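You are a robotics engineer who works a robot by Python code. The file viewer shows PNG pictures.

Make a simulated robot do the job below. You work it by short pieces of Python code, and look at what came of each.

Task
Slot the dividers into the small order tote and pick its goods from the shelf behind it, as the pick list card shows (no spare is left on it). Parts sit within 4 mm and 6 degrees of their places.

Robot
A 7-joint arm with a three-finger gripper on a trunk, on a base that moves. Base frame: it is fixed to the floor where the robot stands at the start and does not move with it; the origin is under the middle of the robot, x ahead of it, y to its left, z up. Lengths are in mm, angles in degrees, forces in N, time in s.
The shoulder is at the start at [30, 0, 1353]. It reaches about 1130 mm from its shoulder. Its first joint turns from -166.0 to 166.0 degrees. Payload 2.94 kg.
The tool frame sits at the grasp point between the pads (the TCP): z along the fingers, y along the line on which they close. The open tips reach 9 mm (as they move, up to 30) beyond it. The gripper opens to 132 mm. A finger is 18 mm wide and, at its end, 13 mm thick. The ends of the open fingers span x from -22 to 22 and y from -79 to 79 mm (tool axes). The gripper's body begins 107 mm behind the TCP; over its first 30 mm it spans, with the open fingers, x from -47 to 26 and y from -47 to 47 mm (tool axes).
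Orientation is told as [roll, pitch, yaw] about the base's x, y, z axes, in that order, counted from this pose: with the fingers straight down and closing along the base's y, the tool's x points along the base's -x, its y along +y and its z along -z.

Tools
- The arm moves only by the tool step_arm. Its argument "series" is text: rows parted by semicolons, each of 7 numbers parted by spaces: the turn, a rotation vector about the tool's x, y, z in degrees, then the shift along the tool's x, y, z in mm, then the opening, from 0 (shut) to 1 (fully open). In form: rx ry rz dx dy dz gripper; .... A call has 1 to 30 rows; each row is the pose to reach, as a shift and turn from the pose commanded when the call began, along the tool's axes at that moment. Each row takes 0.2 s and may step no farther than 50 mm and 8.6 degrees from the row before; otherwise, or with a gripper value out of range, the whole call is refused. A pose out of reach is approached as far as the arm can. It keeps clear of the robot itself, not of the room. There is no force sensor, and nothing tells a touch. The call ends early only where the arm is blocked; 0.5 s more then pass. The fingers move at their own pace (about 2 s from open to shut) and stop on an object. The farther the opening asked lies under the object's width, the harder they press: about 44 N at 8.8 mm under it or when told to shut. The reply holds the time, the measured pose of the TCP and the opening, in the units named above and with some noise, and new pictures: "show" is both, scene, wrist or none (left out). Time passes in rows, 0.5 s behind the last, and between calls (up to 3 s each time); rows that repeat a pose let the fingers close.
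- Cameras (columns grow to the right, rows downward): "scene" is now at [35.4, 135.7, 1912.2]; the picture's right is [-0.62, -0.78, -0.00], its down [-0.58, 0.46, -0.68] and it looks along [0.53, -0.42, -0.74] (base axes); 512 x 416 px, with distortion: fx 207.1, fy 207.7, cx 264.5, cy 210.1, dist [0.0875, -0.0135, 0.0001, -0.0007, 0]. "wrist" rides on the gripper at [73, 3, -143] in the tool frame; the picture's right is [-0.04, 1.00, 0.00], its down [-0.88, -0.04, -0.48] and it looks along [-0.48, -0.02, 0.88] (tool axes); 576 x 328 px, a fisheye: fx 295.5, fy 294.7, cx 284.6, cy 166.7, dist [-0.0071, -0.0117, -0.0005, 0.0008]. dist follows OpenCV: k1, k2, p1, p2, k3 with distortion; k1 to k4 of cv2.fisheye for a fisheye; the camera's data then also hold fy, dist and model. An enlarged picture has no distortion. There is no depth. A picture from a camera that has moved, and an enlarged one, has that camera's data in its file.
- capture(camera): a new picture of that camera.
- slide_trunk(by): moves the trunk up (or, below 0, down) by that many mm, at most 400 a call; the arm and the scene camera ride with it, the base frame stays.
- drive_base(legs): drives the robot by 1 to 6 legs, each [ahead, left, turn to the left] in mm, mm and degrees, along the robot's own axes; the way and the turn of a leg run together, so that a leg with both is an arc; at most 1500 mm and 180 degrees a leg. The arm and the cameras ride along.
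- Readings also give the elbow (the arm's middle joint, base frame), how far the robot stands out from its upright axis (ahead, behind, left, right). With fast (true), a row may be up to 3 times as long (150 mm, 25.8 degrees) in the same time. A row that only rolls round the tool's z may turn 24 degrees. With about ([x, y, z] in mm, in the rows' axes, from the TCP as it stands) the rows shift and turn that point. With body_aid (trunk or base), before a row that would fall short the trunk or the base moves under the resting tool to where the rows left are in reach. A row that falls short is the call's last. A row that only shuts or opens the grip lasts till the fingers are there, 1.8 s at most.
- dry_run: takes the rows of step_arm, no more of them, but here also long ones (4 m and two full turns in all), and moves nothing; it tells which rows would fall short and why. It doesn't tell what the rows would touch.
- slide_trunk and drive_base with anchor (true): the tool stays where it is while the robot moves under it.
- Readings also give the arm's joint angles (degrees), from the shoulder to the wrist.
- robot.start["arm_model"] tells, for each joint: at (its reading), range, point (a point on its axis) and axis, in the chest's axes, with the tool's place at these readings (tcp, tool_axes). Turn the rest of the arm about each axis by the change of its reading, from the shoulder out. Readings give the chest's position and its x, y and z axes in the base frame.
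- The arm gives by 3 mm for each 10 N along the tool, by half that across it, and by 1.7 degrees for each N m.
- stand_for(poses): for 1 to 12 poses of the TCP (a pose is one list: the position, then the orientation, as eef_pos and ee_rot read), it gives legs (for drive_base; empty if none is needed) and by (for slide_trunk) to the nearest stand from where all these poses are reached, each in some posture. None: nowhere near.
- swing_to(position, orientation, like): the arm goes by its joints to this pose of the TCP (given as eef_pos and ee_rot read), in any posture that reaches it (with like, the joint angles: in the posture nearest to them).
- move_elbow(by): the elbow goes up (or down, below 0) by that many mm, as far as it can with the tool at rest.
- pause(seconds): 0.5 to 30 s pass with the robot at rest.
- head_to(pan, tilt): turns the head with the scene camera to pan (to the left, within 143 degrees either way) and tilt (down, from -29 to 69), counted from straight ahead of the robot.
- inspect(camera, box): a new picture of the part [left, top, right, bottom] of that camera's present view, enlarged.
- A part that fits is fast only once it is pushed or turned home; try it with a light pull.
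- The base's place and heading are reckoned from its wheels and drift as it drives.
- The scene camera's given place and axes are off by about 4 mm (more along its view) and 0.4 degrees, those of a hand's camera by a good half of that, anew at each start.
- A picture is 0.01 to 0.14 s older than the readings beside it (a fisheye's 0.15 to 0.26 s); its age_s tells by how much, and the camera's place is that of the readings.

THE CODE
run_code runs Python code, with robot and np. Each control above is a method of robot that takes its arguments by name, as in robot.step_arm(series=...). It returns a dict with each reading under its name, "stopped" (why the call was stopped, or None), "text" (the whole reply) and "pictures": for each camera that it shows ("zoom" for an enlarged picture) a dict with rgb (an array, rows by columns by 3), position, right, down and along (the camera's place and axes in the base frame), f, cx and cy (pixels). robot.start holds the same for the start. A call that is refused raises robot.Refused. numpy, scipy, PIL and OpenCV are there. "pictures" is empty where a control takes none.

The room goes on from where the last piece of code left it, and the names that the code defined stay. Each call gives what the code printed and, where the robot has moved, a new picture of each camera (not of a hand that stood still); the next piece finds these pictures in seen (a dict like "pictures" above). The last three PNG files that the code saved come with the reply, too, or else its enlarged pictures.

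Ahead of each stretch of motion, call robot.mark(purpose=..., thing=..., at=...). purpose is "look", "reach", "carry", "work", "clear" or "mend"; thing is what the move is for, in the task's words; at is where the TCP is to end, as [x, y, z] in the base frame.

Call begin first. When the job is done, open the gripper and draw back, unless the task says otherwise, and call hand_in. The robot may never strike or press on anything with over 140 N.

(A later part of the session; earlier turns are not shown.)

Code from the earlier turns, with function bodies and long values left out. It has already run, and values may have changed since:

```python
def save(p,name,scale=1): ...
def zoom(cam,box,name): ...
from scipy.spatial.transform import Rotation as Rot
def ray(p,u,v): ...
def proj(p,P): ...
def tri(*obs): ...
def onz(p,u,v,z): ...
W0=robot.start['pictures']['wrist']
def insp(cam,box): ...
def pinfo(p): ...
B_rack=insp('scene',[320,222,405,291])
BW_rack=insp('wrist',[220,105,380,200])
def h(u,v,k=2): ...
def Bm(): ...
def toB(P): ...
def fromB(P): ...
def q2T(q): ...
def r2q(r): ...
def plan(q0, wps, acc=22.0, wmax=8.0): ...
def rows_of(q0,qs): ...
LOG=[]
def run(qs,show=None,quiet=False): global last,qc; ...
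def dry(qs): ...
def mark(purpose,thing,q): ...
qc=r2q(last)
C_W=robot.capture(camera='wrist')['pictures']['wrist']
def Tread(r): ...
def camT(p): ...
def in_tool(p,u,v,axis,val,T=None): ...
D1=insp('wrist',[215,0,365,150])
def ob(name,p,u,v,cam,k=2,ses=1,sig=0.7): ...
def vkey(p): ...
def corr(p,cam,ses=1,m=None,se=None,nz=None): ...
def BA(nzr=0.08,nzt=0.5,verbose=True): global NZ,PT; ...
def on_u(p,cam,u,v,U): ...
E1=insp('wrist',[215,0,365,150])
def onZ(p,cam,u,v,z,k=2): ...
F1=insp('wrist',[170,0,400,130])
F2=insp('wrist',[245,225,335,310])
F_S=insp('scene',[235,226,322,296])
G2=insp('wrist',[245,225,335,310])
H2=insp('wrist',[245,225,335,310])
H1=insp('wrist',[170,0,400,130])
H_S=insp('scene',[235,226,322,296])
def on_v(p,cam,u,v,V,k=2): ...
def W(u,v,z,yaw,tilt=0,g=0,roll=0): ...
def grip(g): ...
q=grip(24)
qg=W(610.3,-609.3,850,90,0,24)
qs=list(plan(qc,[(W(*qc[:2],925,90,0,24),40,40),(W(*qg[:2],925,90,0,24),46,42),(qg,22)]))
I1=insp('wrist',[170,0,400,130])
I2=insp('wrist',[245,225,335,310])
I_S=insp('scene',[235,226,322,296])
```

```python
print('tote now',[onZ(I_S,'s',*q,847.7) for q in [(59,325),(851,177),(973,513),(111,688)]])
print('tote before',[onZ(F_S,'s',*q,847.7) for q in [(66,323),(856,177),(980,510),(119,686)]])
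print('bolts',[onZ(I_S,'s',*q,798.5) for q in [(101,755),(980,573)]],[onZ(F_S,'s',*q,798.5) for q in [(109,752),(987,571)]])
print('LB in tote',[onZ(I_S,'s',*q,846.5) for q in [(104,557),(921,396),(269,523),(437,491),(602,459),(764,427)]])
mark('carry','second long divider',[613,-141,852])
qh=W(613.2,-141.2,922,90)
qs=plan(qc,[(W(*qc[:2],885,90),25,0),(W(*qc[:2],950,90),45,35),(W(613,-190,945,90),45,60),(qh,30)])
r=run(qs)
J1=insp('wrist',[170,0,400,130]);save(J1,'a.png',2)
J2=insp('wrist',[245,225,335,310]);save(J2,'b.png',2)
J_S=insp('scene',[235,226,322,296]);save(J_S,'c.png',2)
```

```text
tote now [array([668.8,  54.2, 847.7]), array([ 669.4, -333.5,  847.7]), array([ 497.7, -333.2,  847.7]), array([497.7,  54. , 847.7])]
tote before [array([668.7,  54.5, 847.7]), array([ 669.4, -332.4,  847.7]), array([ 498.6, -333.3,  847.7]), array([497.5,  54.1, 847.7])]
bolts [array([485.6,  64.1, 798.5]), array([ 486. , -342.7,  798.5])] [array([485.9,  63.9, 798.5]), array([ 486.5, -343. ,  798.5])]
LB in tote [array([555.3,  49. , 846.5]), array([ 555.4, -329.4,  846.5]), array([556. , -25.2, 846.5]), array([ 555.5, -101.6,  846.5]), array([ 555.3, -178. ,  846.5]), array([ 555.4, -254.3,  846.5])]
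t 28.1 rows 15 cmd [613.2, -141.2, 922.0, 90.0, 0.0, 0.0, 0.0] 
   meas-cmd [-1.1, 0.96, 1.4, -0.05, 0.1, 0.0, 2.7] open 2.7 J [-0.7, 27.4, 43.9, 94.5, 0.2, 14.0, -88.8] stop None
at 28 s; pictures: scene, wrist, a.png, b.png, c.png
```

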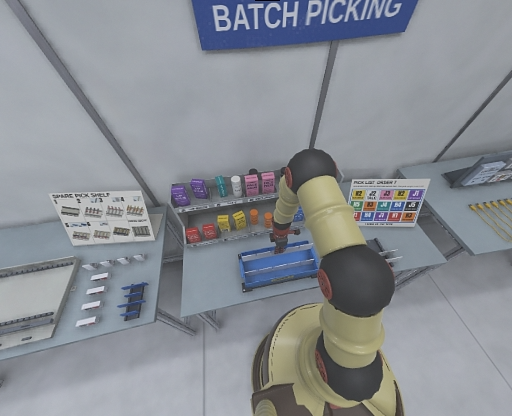

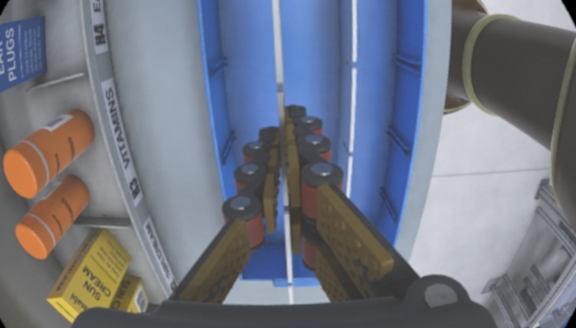

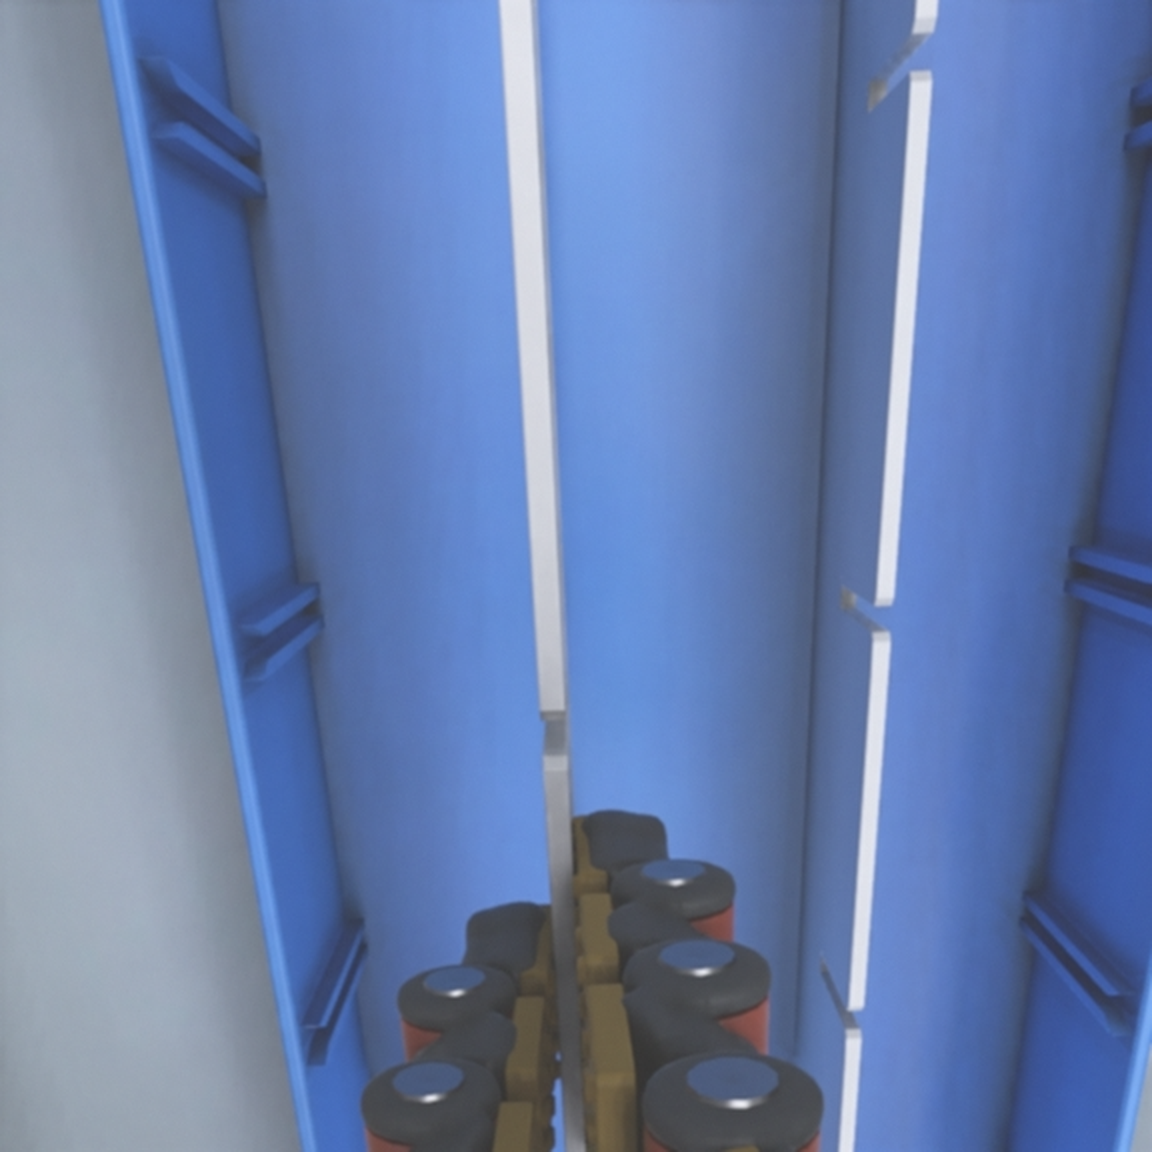

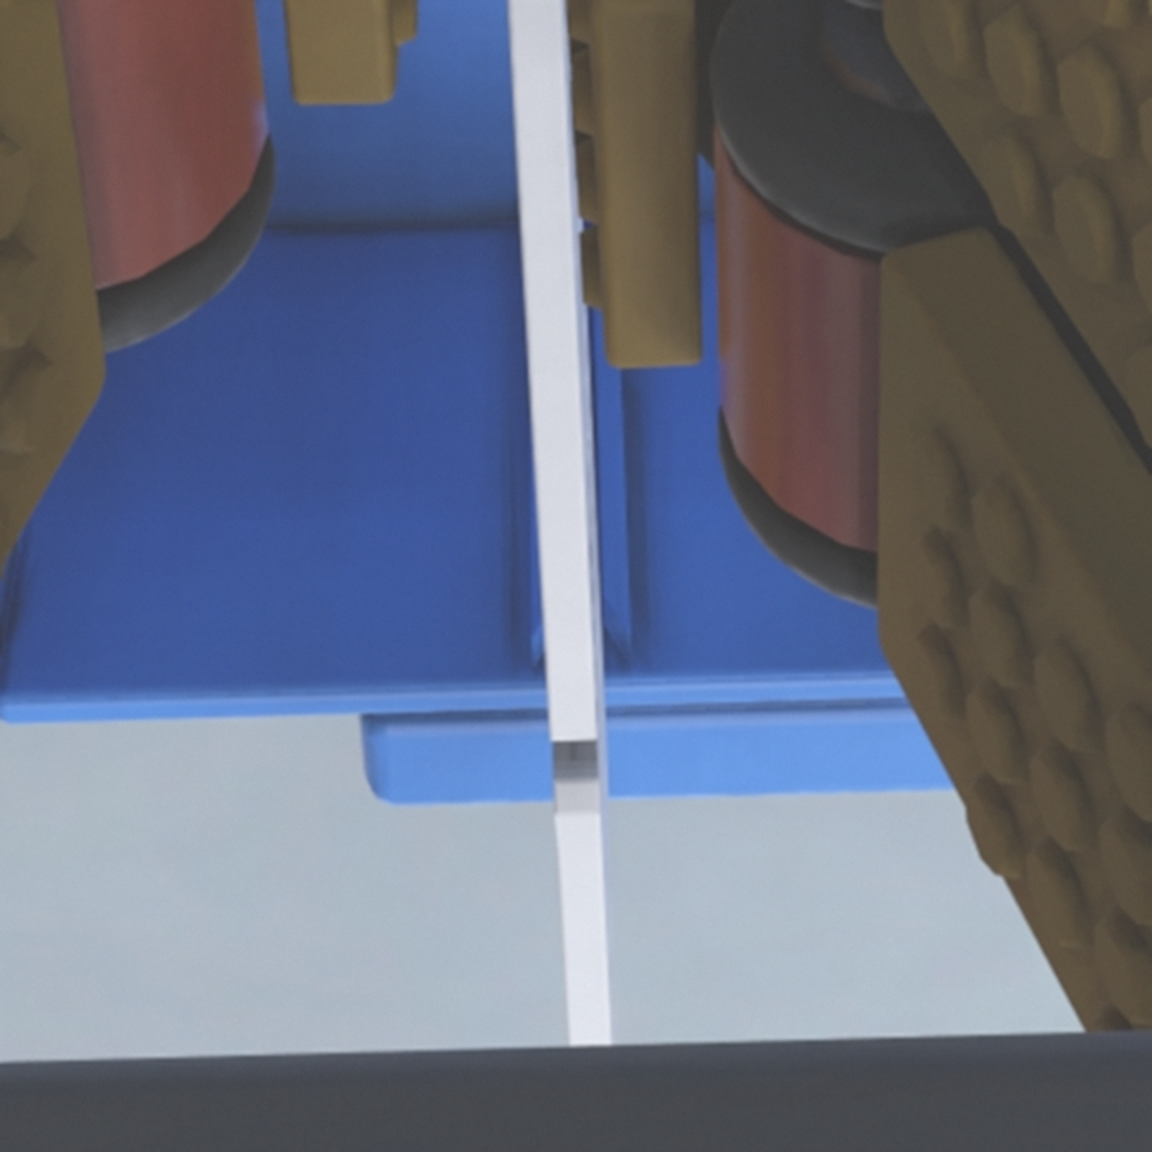

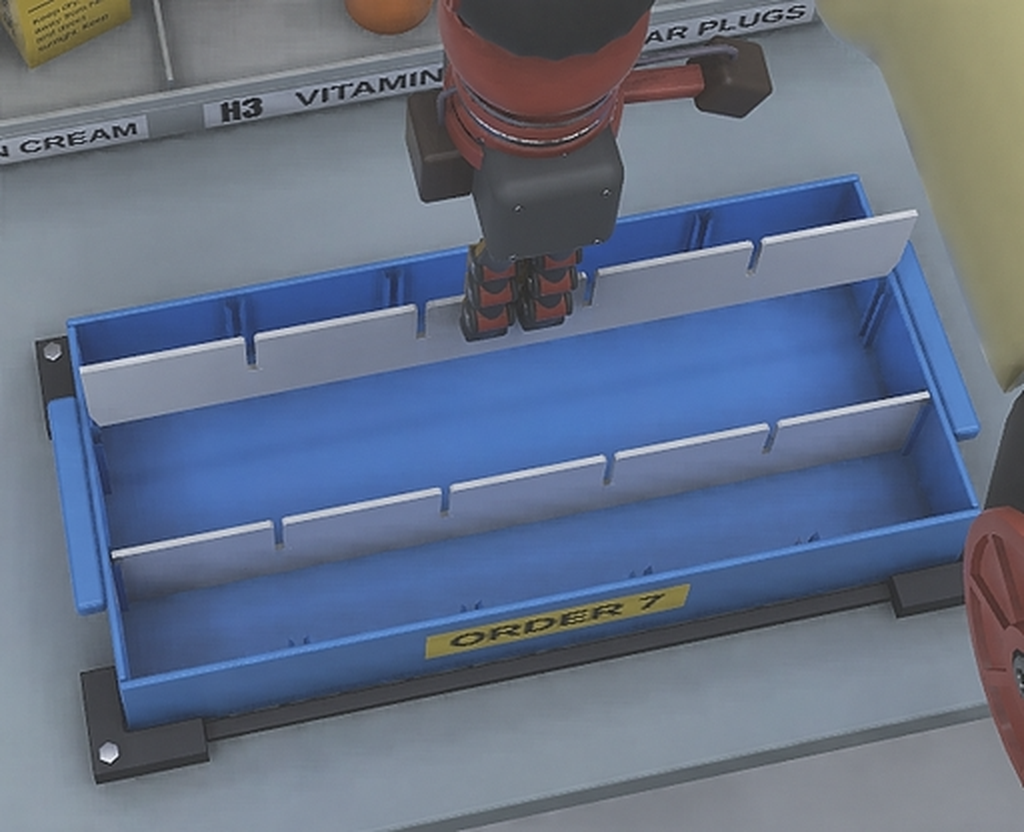

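```python
zt=917.3
print('div',[onZ(J1,'w',*q,zt) for q in [(516,0),(554,740)]],[onZ(J2,'w',*q,zt) for q in [(538,0),(575,777),(590,1045)]])
print('div scene',[onZ(J_S,'s',*q,zt) for q in [(80,369),(917,212),(250,338),(421,305),(591,272),(757,240)]])
print('LB',[onZ(J1,'w',*q,846.5) for q in [(924,50),(883,619),(855,1021)]],[onZ(J_S,'s',*q,846.5) for q in [(277,522),(445,490),(610,457),(773,425)]])
print('back wall out',[onZ(J1,'w',*q,848) for q in [(101,0),(195,576),(299,1152)]])
print('left V',[onZ(J2,'w',*q,844) for q in [(531,668),(629,672)]])
print('feet B',[onZ(J1,'w',*q,786.5) for q in [(263,166),(321,604),(366,933)]],'F',[onZ(J1,'w',*q,786.5) for q in [(1128,119),(1068,570),(1023,906)]])
JW_sh=insp('wrist',[0,0,170,328]);J_W=robot.capture(camera='wrist')['pictures']['wrist']
```

```text
div [array([ 614.1, -246.6,  917.3]), array([ 614.1, -177.6,  917.3])] [array([613.8, -88.5, 917.3]), array([613.9, -24.6, 917.3]), array([613.9,   2.4, 917.3])]
div scene [array([612.6,  49.3, 917.3]), array([ 613.4, -330.3,  917.3]), array([612.3, -25.1, 917.3]), array([ 612.9, -101.5,  917.3]), array([ 613.6, -178.7,  917.3]), array([ 614.2, -255.5,  917.3])]
LB [array([ 559. , -254.6,  846.5]), array([ 559. , -178.8,  846.5]), array([ 558.8, -102.7,  846.5])] [array([555.7, -25.1, 846.5]), array([ 555.3, -101.6,  846.5]), array([ 555.7, -178.2,  846.5]), array([ 555.8, -255.1,  846.5])]
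back wall out [array([ 672.8, -264.7,  848. ]), array([ 674. , -190.8,  848. ]), array([673.6, -78. , 848. ])]
left V [array([619.4,  52.4, 844. ]), array([610.2,  53.3, 844. ])]
feet B [array([ 665.8, -254.5,  786.5]), array([ 665.9, -177.9,  786.5]), array([ 665.7, -102. ,  786.5])] F [array([ 506.9, -254.5,  786.5]), array([ 506.5, -177.7,  786.5]), array([ 506.2, -102. ,  786.5])]
at 28 s; pictures: 084_zoom.png
```

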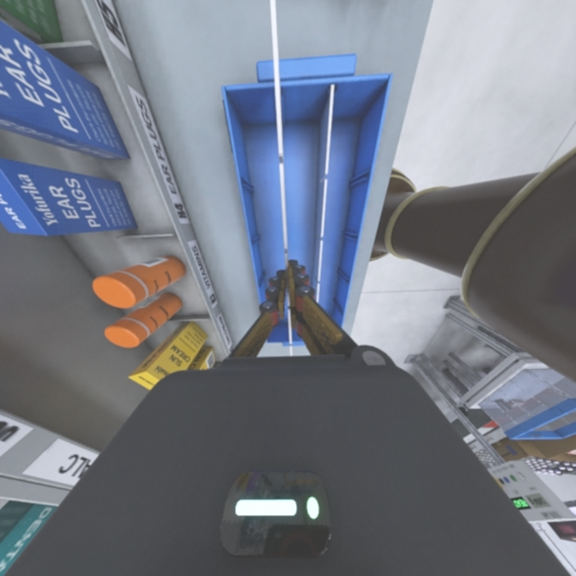

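```python
mark('work','second long divider',[613,-141,852])
r=run(plan(qc,[(W(613.0,-141.5,895,90),9,5),(W(613.0,-141.5,848.8,90),11)]))
K2=insp('wrist',[245,225,335,310]);save(K2,'b.png',2)
K_S=insp('scene',[235,226,322,296]);save(K_S,'c.png',2)
```

```text
t 30.1 rows 8 cmd [613.0, -141.5, 848.8, 90.0, 0.0, 0.0, 0.0] 
   meas-cmd [-0.69, 1.63, 1.7, 0.05, 0.2, 0.2, 2.7] open 2.7 J [-0.7, 36.5, 45.8, 88.0, 1.3, 9.7, -89.9] stop None
at 30 s; pictures: scene, wrist, b.png, c.png
```

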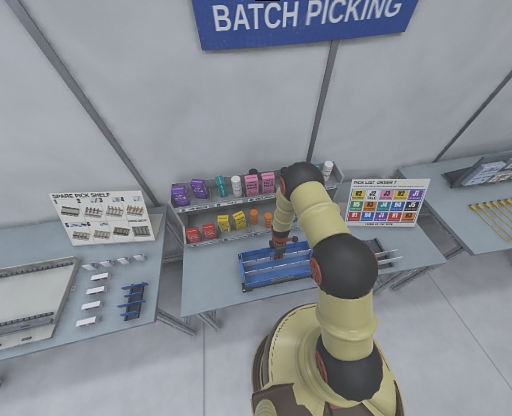

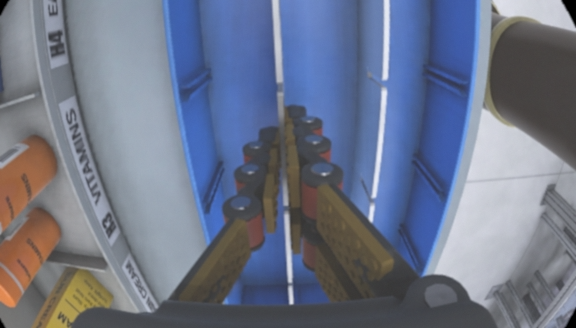

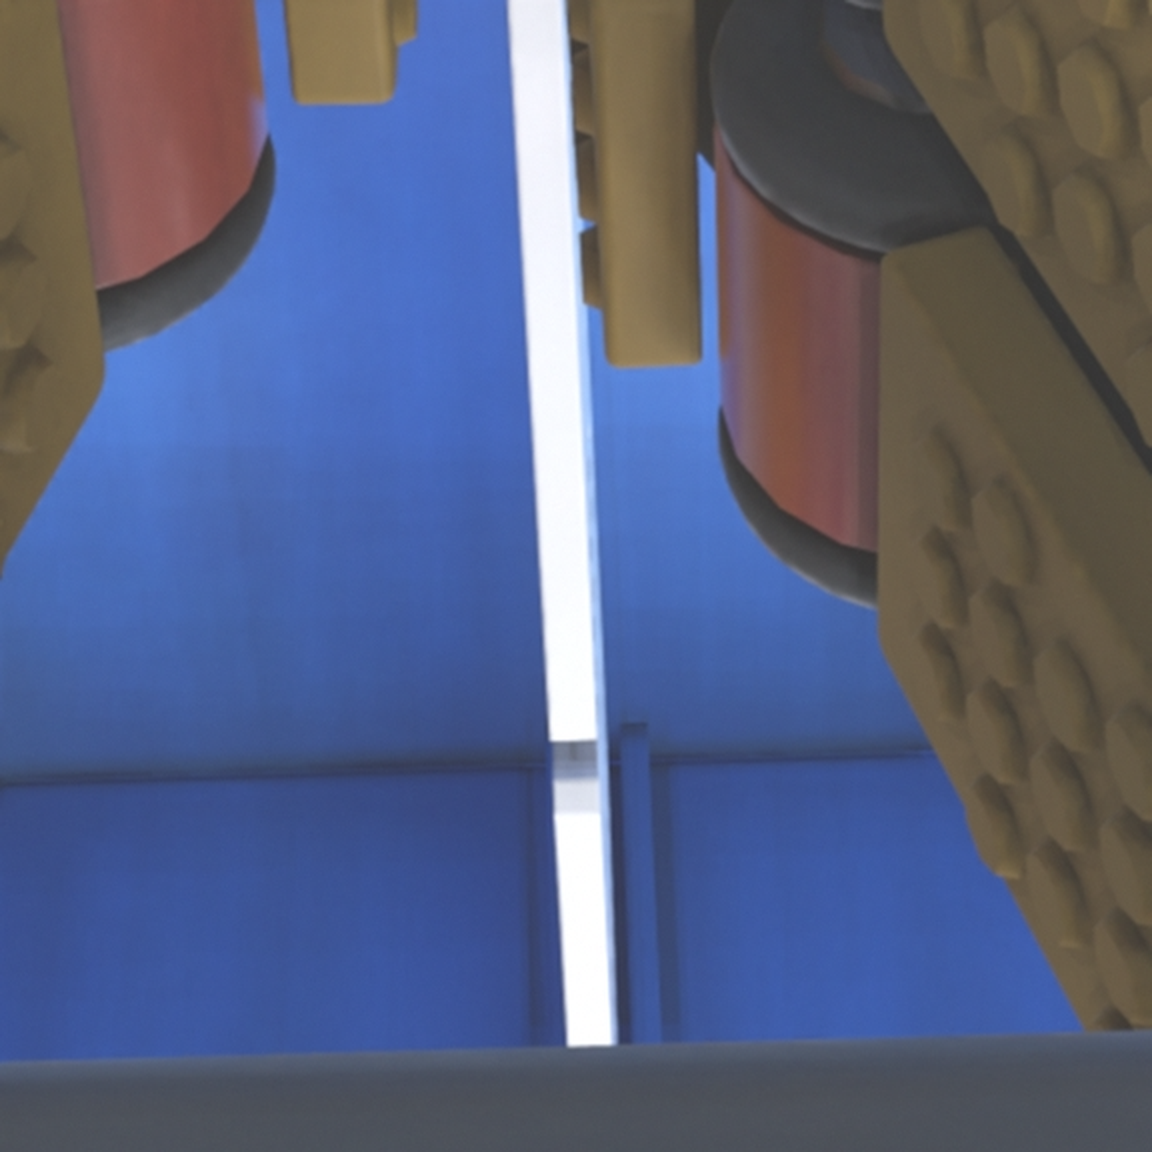

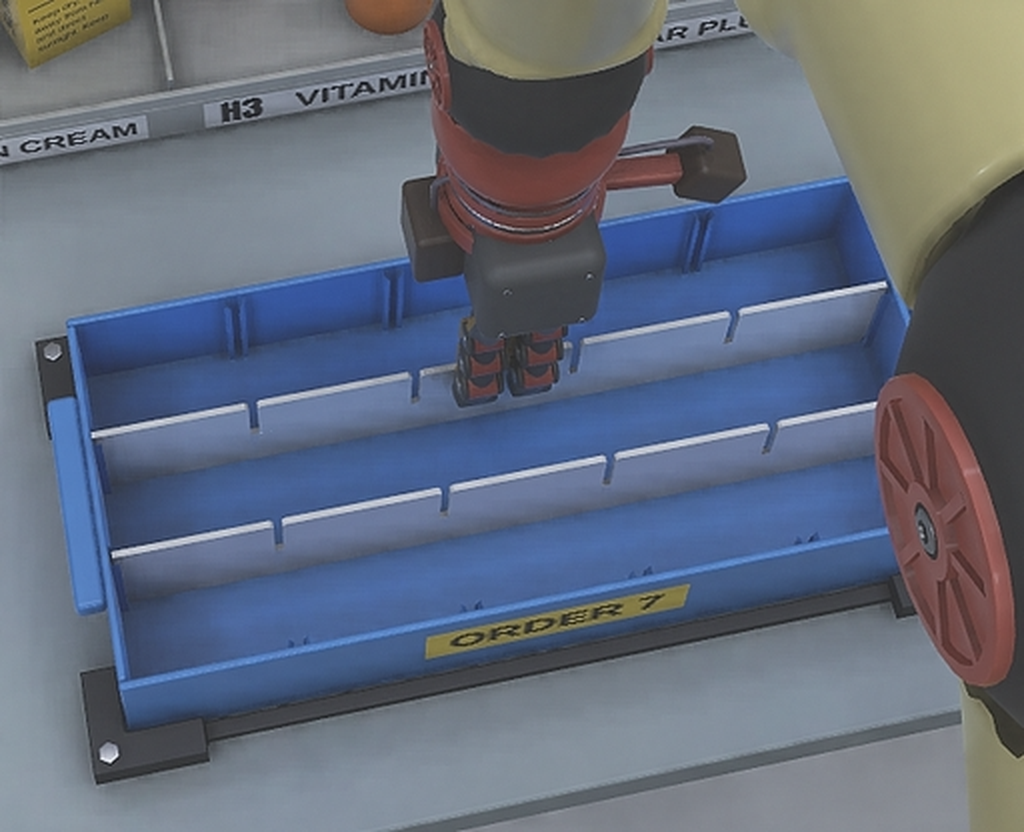

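```python
mark('clear','second long divider',[613,-141.5,900])
run([grip(24)])
def fetch_short(u,v,name):
    qg=W(u+0.6,v-0.5,850,90,0,24)
    mark('reach',name,qg)
    y0=qc[3]
    qs=list(plan(qc,[(W(*qc[:2],885,y0,0,24),30,0),(W(*qc[:2],925,y0,0,24),40,30),(W(*qg[:2],925,90,0,24),46,30),(W(*qg[:2],885,90,0,24),30,0),(qg,22)]))
    qs.append(W(*qg[:5],0))
    return run(qs)
r=fetch_short(526.2,-508.4,'first short divider')
L1=insp('wrist',[170,0,400,130]);save(L1,'a.png',2)
L2=insp('wrist',[245,180,335,270]);save(L2,'b.png',2)
L_S=insp('scene',[235,226,322,296]);save(L_S,'c.png',2)
```

```text
t 31.3 rows 1 cmd [613.0, -141.5, 848.8, 90.0, 0.0, 0.0, 24.0] 
   meas-cmd [1.17, 0.47, 1.1, 0.05, 0.1, 0.3, 0.3] open 24.3 J [-0.8, 36.5, 45.7, 87.9, 0.9, 9.8, -89.4] stop None
t 35.8 rows 15 cmd [526.8, -508.9, 850.0, 90.0, 0.0, 0.0, 0.0] 
   meas-cmd [-1.24, 0.06, 1.3, -0.05, 0.2, 0.4, 2.7] open 2.7 J [43.2, 40.7, 42.4, 81.1, -0.3, 16.0, -132.3] stop None
at 36 s; pictures: scene, wrist, a.png, b.png, c.png
```

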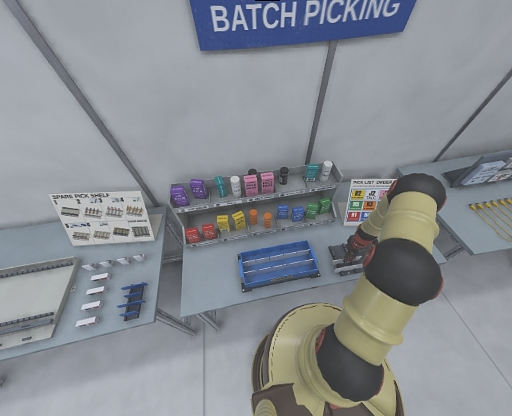

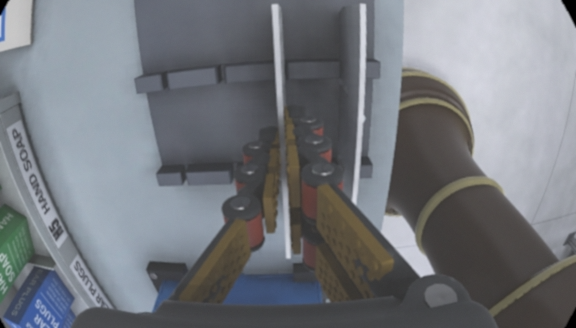

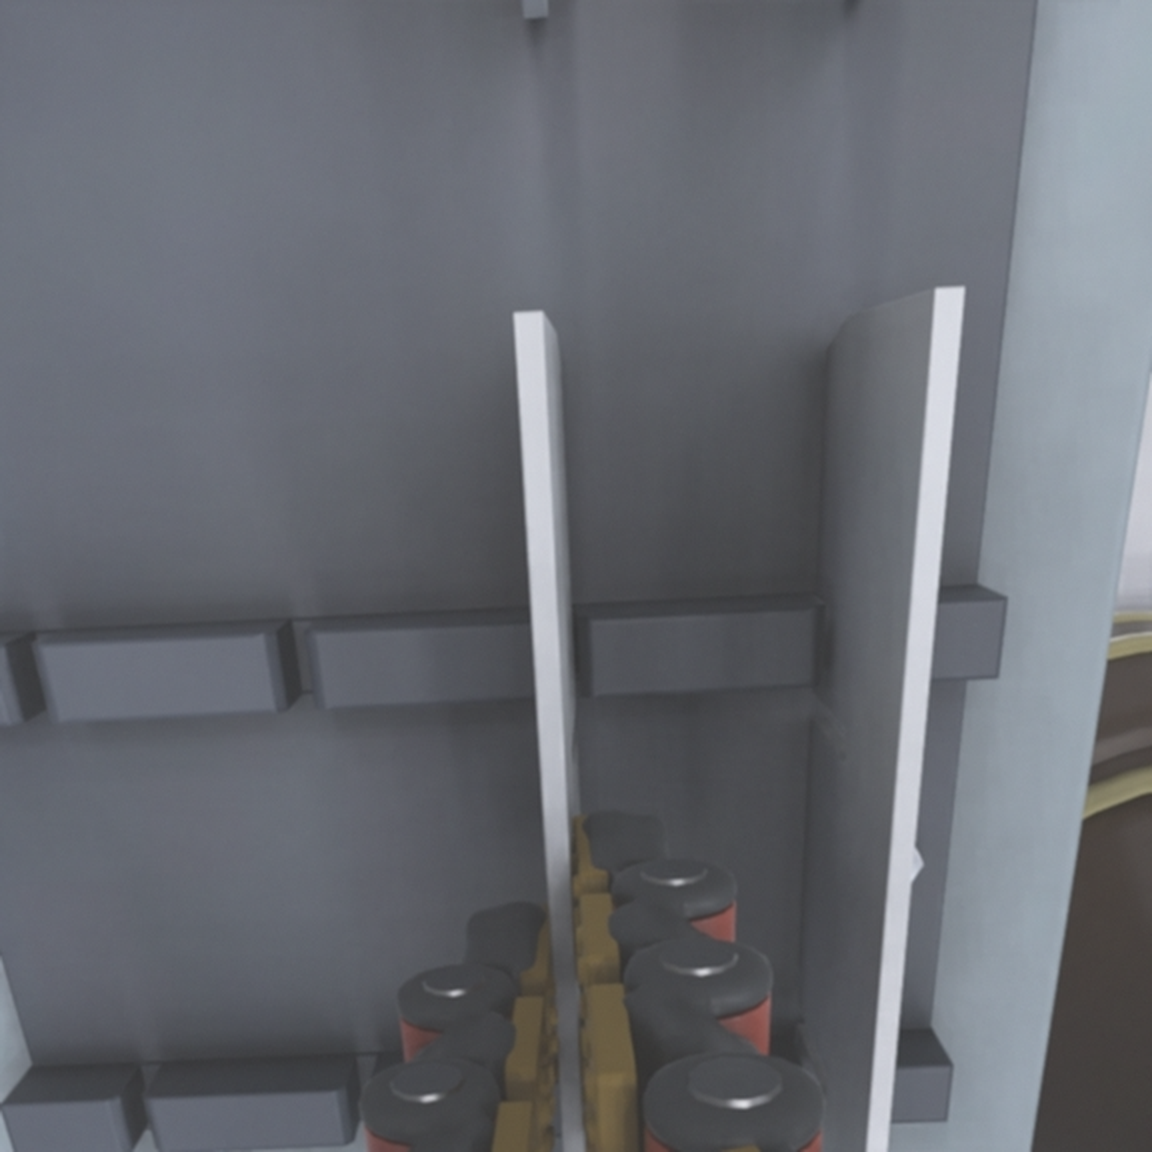

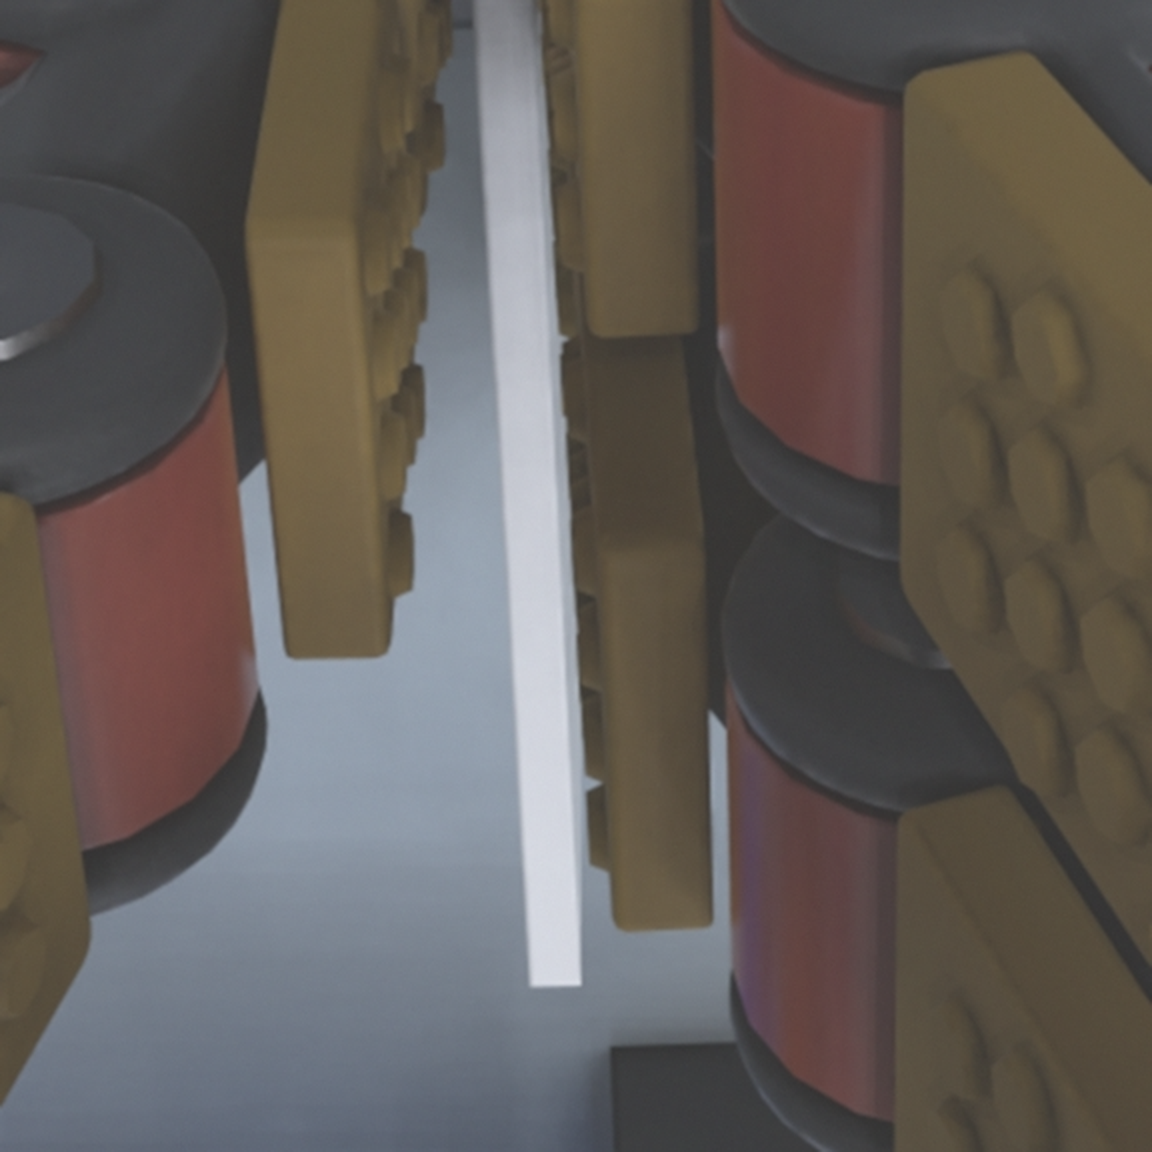

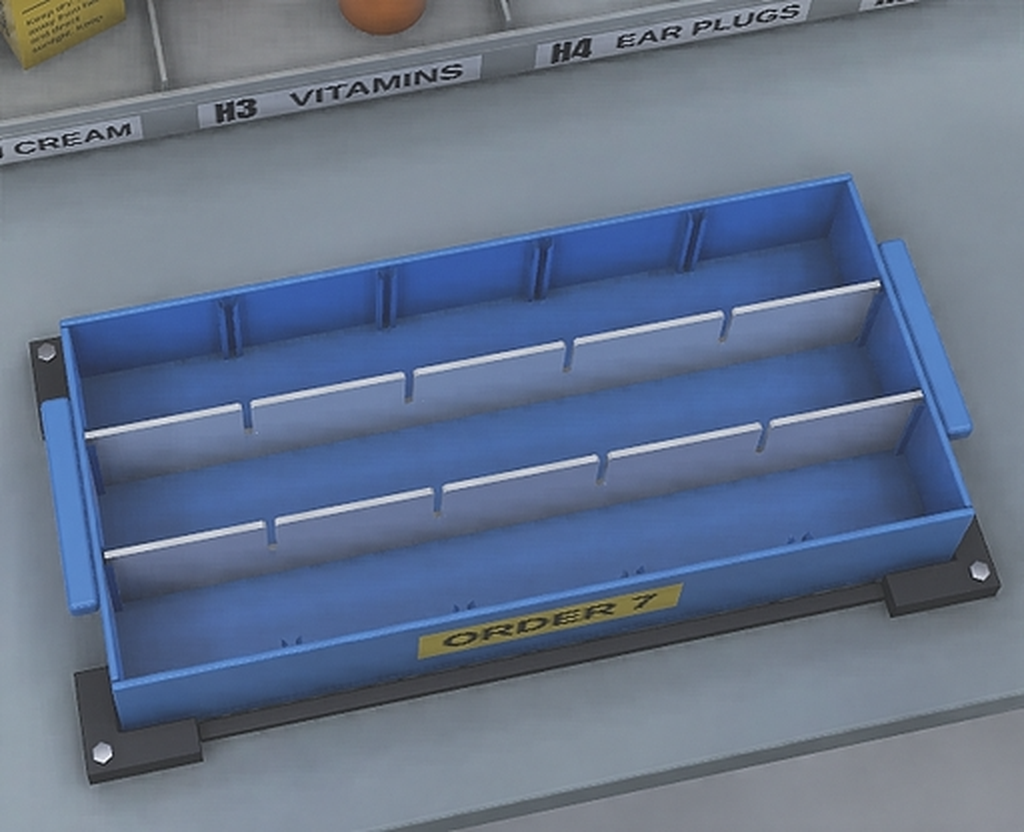

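```python
Ms=[]
for rr,p in ((robot.start,W0),(LOG[0][2],C_W),(LOG[1][2],D1),(LOG[2][2],E1),(LOG[3][2],F1),(LOG[4][2],G2),(LOG[5][2],H1),(LOG[7][2],I1),(LOG[8][2],J1),(LOG[9][2],K2),(LOG[11][2],L1)):
    t,R=Tread(rr);c,Rc=camT(p);Ms.append((R.T@(c-t),Rot.from_matrix(R.T@Rc)))
Mt=np.mean([m[0] for m in Ms],0);MR=Rot.concatenate([m[1] for m in Ms]).mean()
for m in Ms: print(np.round(m[0]-Mt,2).tolist(),np.round((m[1]*MR.inv()).as_rotvec(degrees=True),2).tolist())
print(Mt)
MR=MR.as_matrix()
def toolcam(p):
    q=dict(p);q.update(position=Mt,right=MR[:,0],down=MR[:,1],along=MR[:,2]);return corr(q,'w')
def tl(p,u,v,axis,val,k=2):
    o,d=ray(toolcam(p),*h(u,v,k));return o+d*(val-o[axis])/d[axis]
for z in (5,6.5,8): print(z,tl(L1,529,313,2,z),tl(L2,556,986,2,z))
print('slots',[onZ(L_S,'s',*q,846.5) for q in [(270,522),(438,490),(603,457),(765,425),(246,406),(409,373),(569,343),(727,312)]])
def carry_short(vs,name):
    qh=W(584.8,vs-1.1,922,0)
    mark('carry',name,W(584.8,vs-1.1,852,0))
    a=W(*qc[:2],950,90);b=W(qh[0],qh[1],950,0)
    qs=plan(qc,[(W(*qc[:2],885,90),25,0),(a,45,25),(b,45,22),(qh,25)])
    return run(qs)
r=carry_short(-25.1,'first short divider')
M1=insp('wrist',[200,0,370,150]);save(M1,'a.png',2)
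M2=insp('wrist',[235,170,345,280]);save(M2,'b.png',2)
M_S=insp('scene',[225,226,312,296]);save(M_S,'c.png',2)
```

```text
[-1.54, 0.66, 0.26] [0.11, -0.07, -0.02]
[0.32, 0.42, 1.01] [0.15, 0.0, -0.12]
[0.19, 0.09, 0.0] [-0.02, 0.06, 0.12]
[1.33, -0.94, -0.23] [-0.08, -0.04, 0.07]
[-0.79, 0.23, 0.03] [-0.01, 0.09, -0.04]
[0.82, 0.35, 1.01] [0.01, -0.11, -0.12]
[0.15, -0.2, -1.2] [-0.02, -0.08, -0.04]
[-0.64, 0.76, 0.16] [-0.08, 0.07, 0.08]
[-0.41, -0.52, -0.4] [-0.04, 0.11, -0.04]
[-0.31, -0.09, -0.42] [0.05, -0.06, 0.13]
[0.87, -0.76, -0.22] [-0.06, 0.01, -0.02]
[  73.2    2.6 -143.4]
5 [81.3 -1.9  5. ] [-82.4  -1.6   5. ]
6.5 [81.4 -1.9  6.5] [-84.   -1.7   6.5]
8 [81.5 -2.   8. ] [-85.6  -1.7   8. ]
slots [array([555.8, -25. , 846.5]), array([ 555.4, -101.6,  846.5]), array([ 555.6, -178.1,  846.5]), array([ 555.7, -254.5,  846.5]), array([611.8, -24. , 846.5]), array([ 612.8, -100.7,  846.5]), array([ 612.6, -177. ,  846.5]), array([ 613. , -253.6,  846.5])]
t 39.5 rows 16 cmd [584.8, -26.2, 922.0, 0.0, 0.0, 0.0, 0.0] 
   meas-cmd [-1.64, -1.39, -0.7, -0.05, -0.3, -0.2, 2.7] open 2.7 J [-15.1, 25.6, 46.2, 94.7, -0.5, 13.6, 16.4] stop None
at 39 s; pictures: scene, wrist, a.png, b.png, c.png
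```

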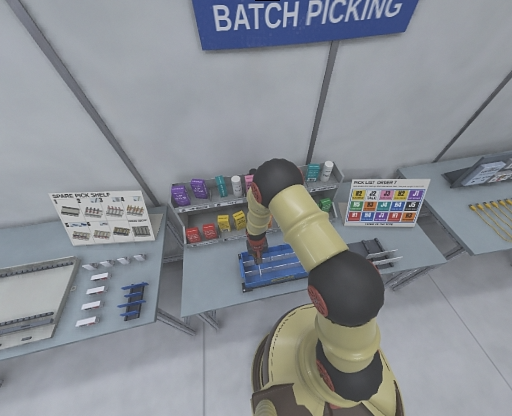

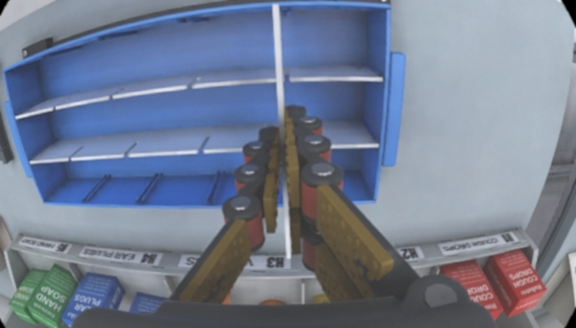

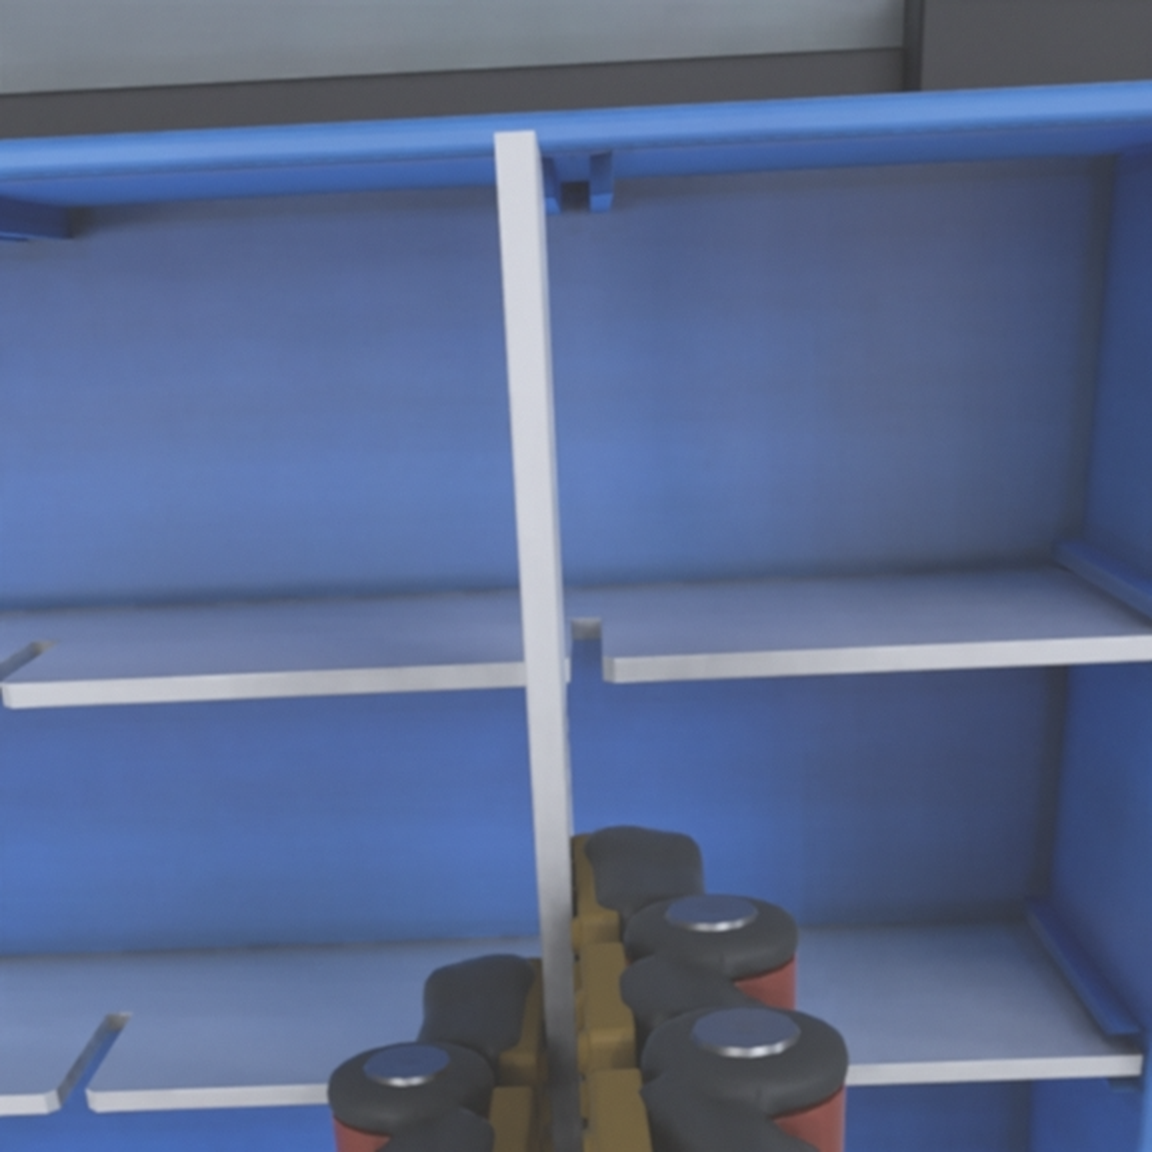

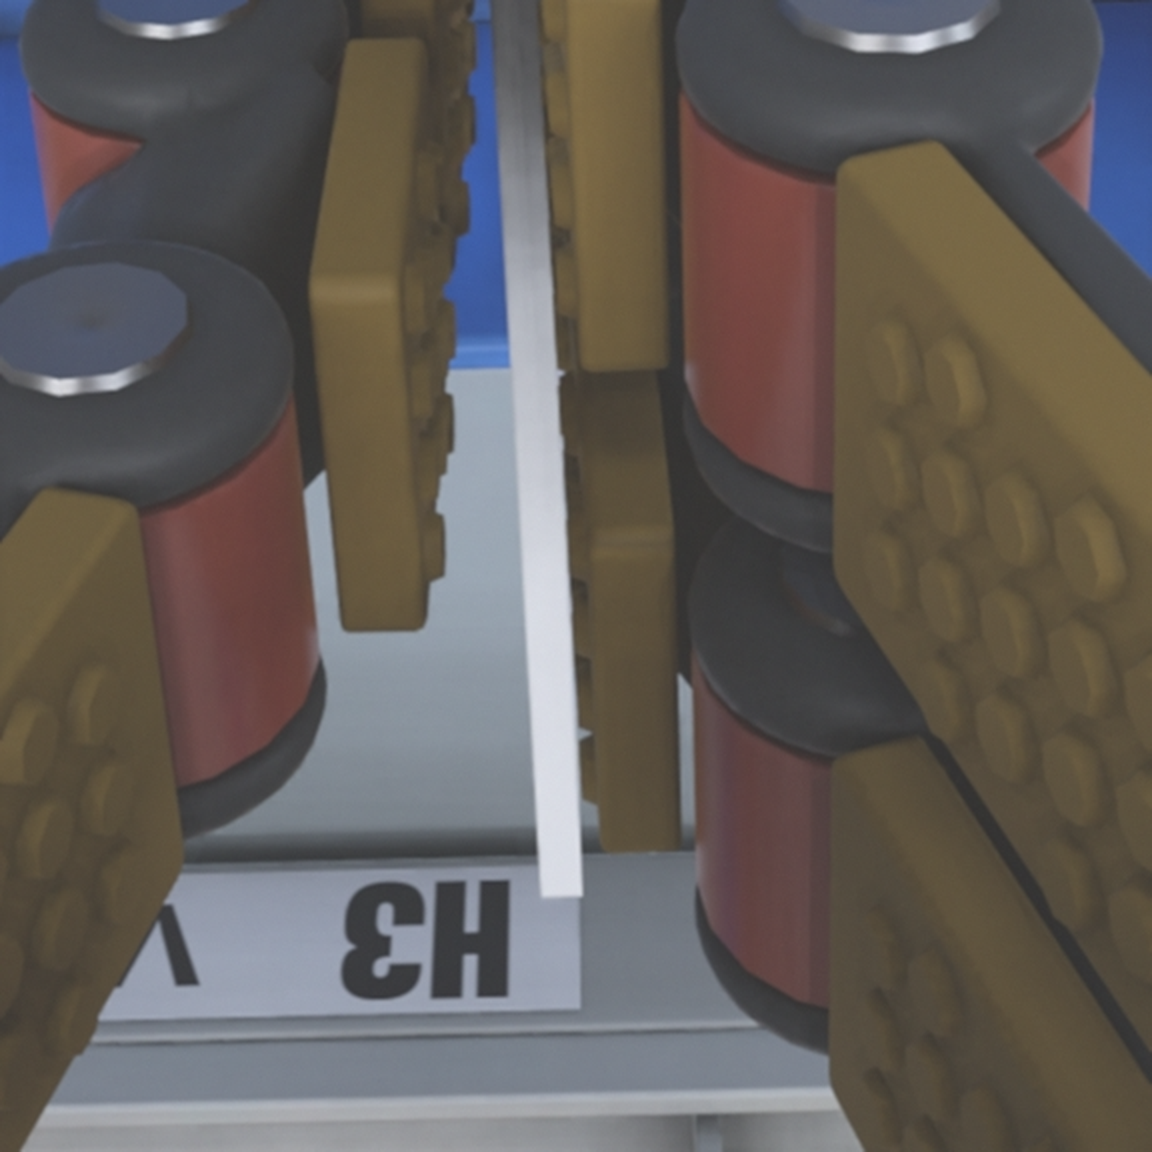

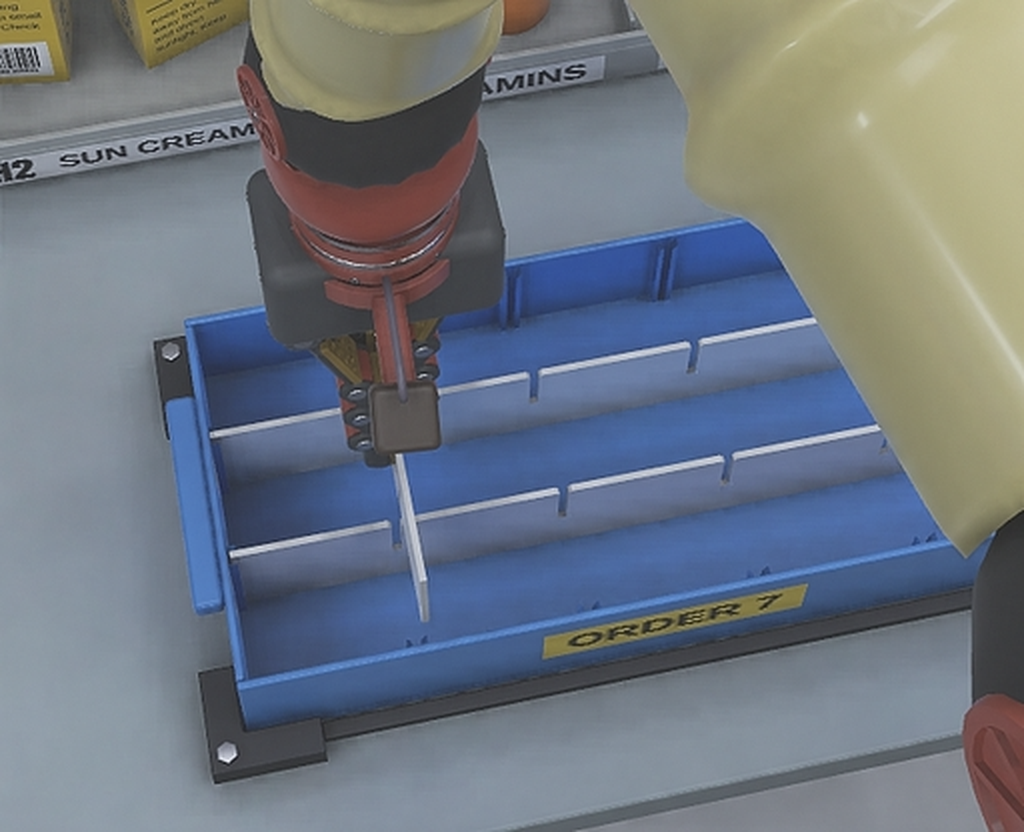

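```python
d=74.8
print('held',tl(M1,516,132,2,7),tl(M1,545,670,2,7),tl(M2,562,896,2,7))
print('near slot',tl(M1,586,670,2,d),'near long',tl(M1,100,692,2,d),tl(M1,1100,650,2,d),'far long',tl(M1,200,1098,2,d),tl(M1,1000,1069,2,d))
print('slot2 near',tl(M1,-14,696,2,d),'far slot2',tl(M1,70,1102,2,d))
print('front wall out',tl(M1,600,109,2,d-1.5),'in',tl(M1,600,143,2,d-1.5),'V',tl(M1,576,190,2,d+6),'back wall out',tl(M2,480,369,2,d-1.5))
print('world: slot',onZ(M1,'w',586,670,846.5),onZ(M1,'w',1000,1069,846.5),'held',onZ(M1,'w',516,132,914.3),onZ(M2,'w',562,896,914.3))
print('scene: held near top',onZ(M_S,'s',424,581,914.3),'slot',onZ(M_S,'s',395,522,846.5))
for n,v in {'sl_n1':[(M1,586,670,'w'),(M_S,395,522,'s'),(L_S,270,522,'s')],'hold_n':[(M1,516,132,'w'),(M_S,424,581,'s')]}.items():
    for p,a,b,c in v: ob(n,p,a,b,c,sig=1)
for n,(u,v) in {'b_FL':(227,752),'b_BL':(171,351)}.items(): ob(n,M_S,u,v,'s')
M_W=robot.capture(camera='wrist')['pictures']['wrist']
M3=insp('wrist',[330,0,440,110]);save(M3,'a.png',2)
M4=insp('wrist',[0,20,120,140]);save(M4,'b.png',2)
M5=insp('wrist',[425,215,560,328]);save(M5,'c.png',2)
M6=insp('wrist',[0,215,170,328])
```

```text
held [81.5 -1.6  7. ] [42.3 -1.5  7. ] [-84.4  -1.4   7. ]
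near slot [28.3  1.9 74.8] near long [ 28.3 -58.8  74.8] [27.9 65.3 74.8] far long [-27.9 -54.6  74.8] [-28.4  57.2  74.8]
slot2 near [ 28.4 -73.1  74.8] far slot2 [-27.8 -72.9  74.8]
front wall out [87.   5.8 73.3] in [83.9  5.6 73.3] V [79.9  2.9 80.8] back wall out [-86.3  -8.2  73.3]
world: slot [555.1 -25.  846.5] [611.7  30.  846.5] held [502.2 -28.  914.3] [667.6 -28.3 914.3]
scene: held near top [503.2 -28.9 914.3] slot [555.6 -25.  846.5]
at 39 s; pictures: a.png, b.png, c.png
```

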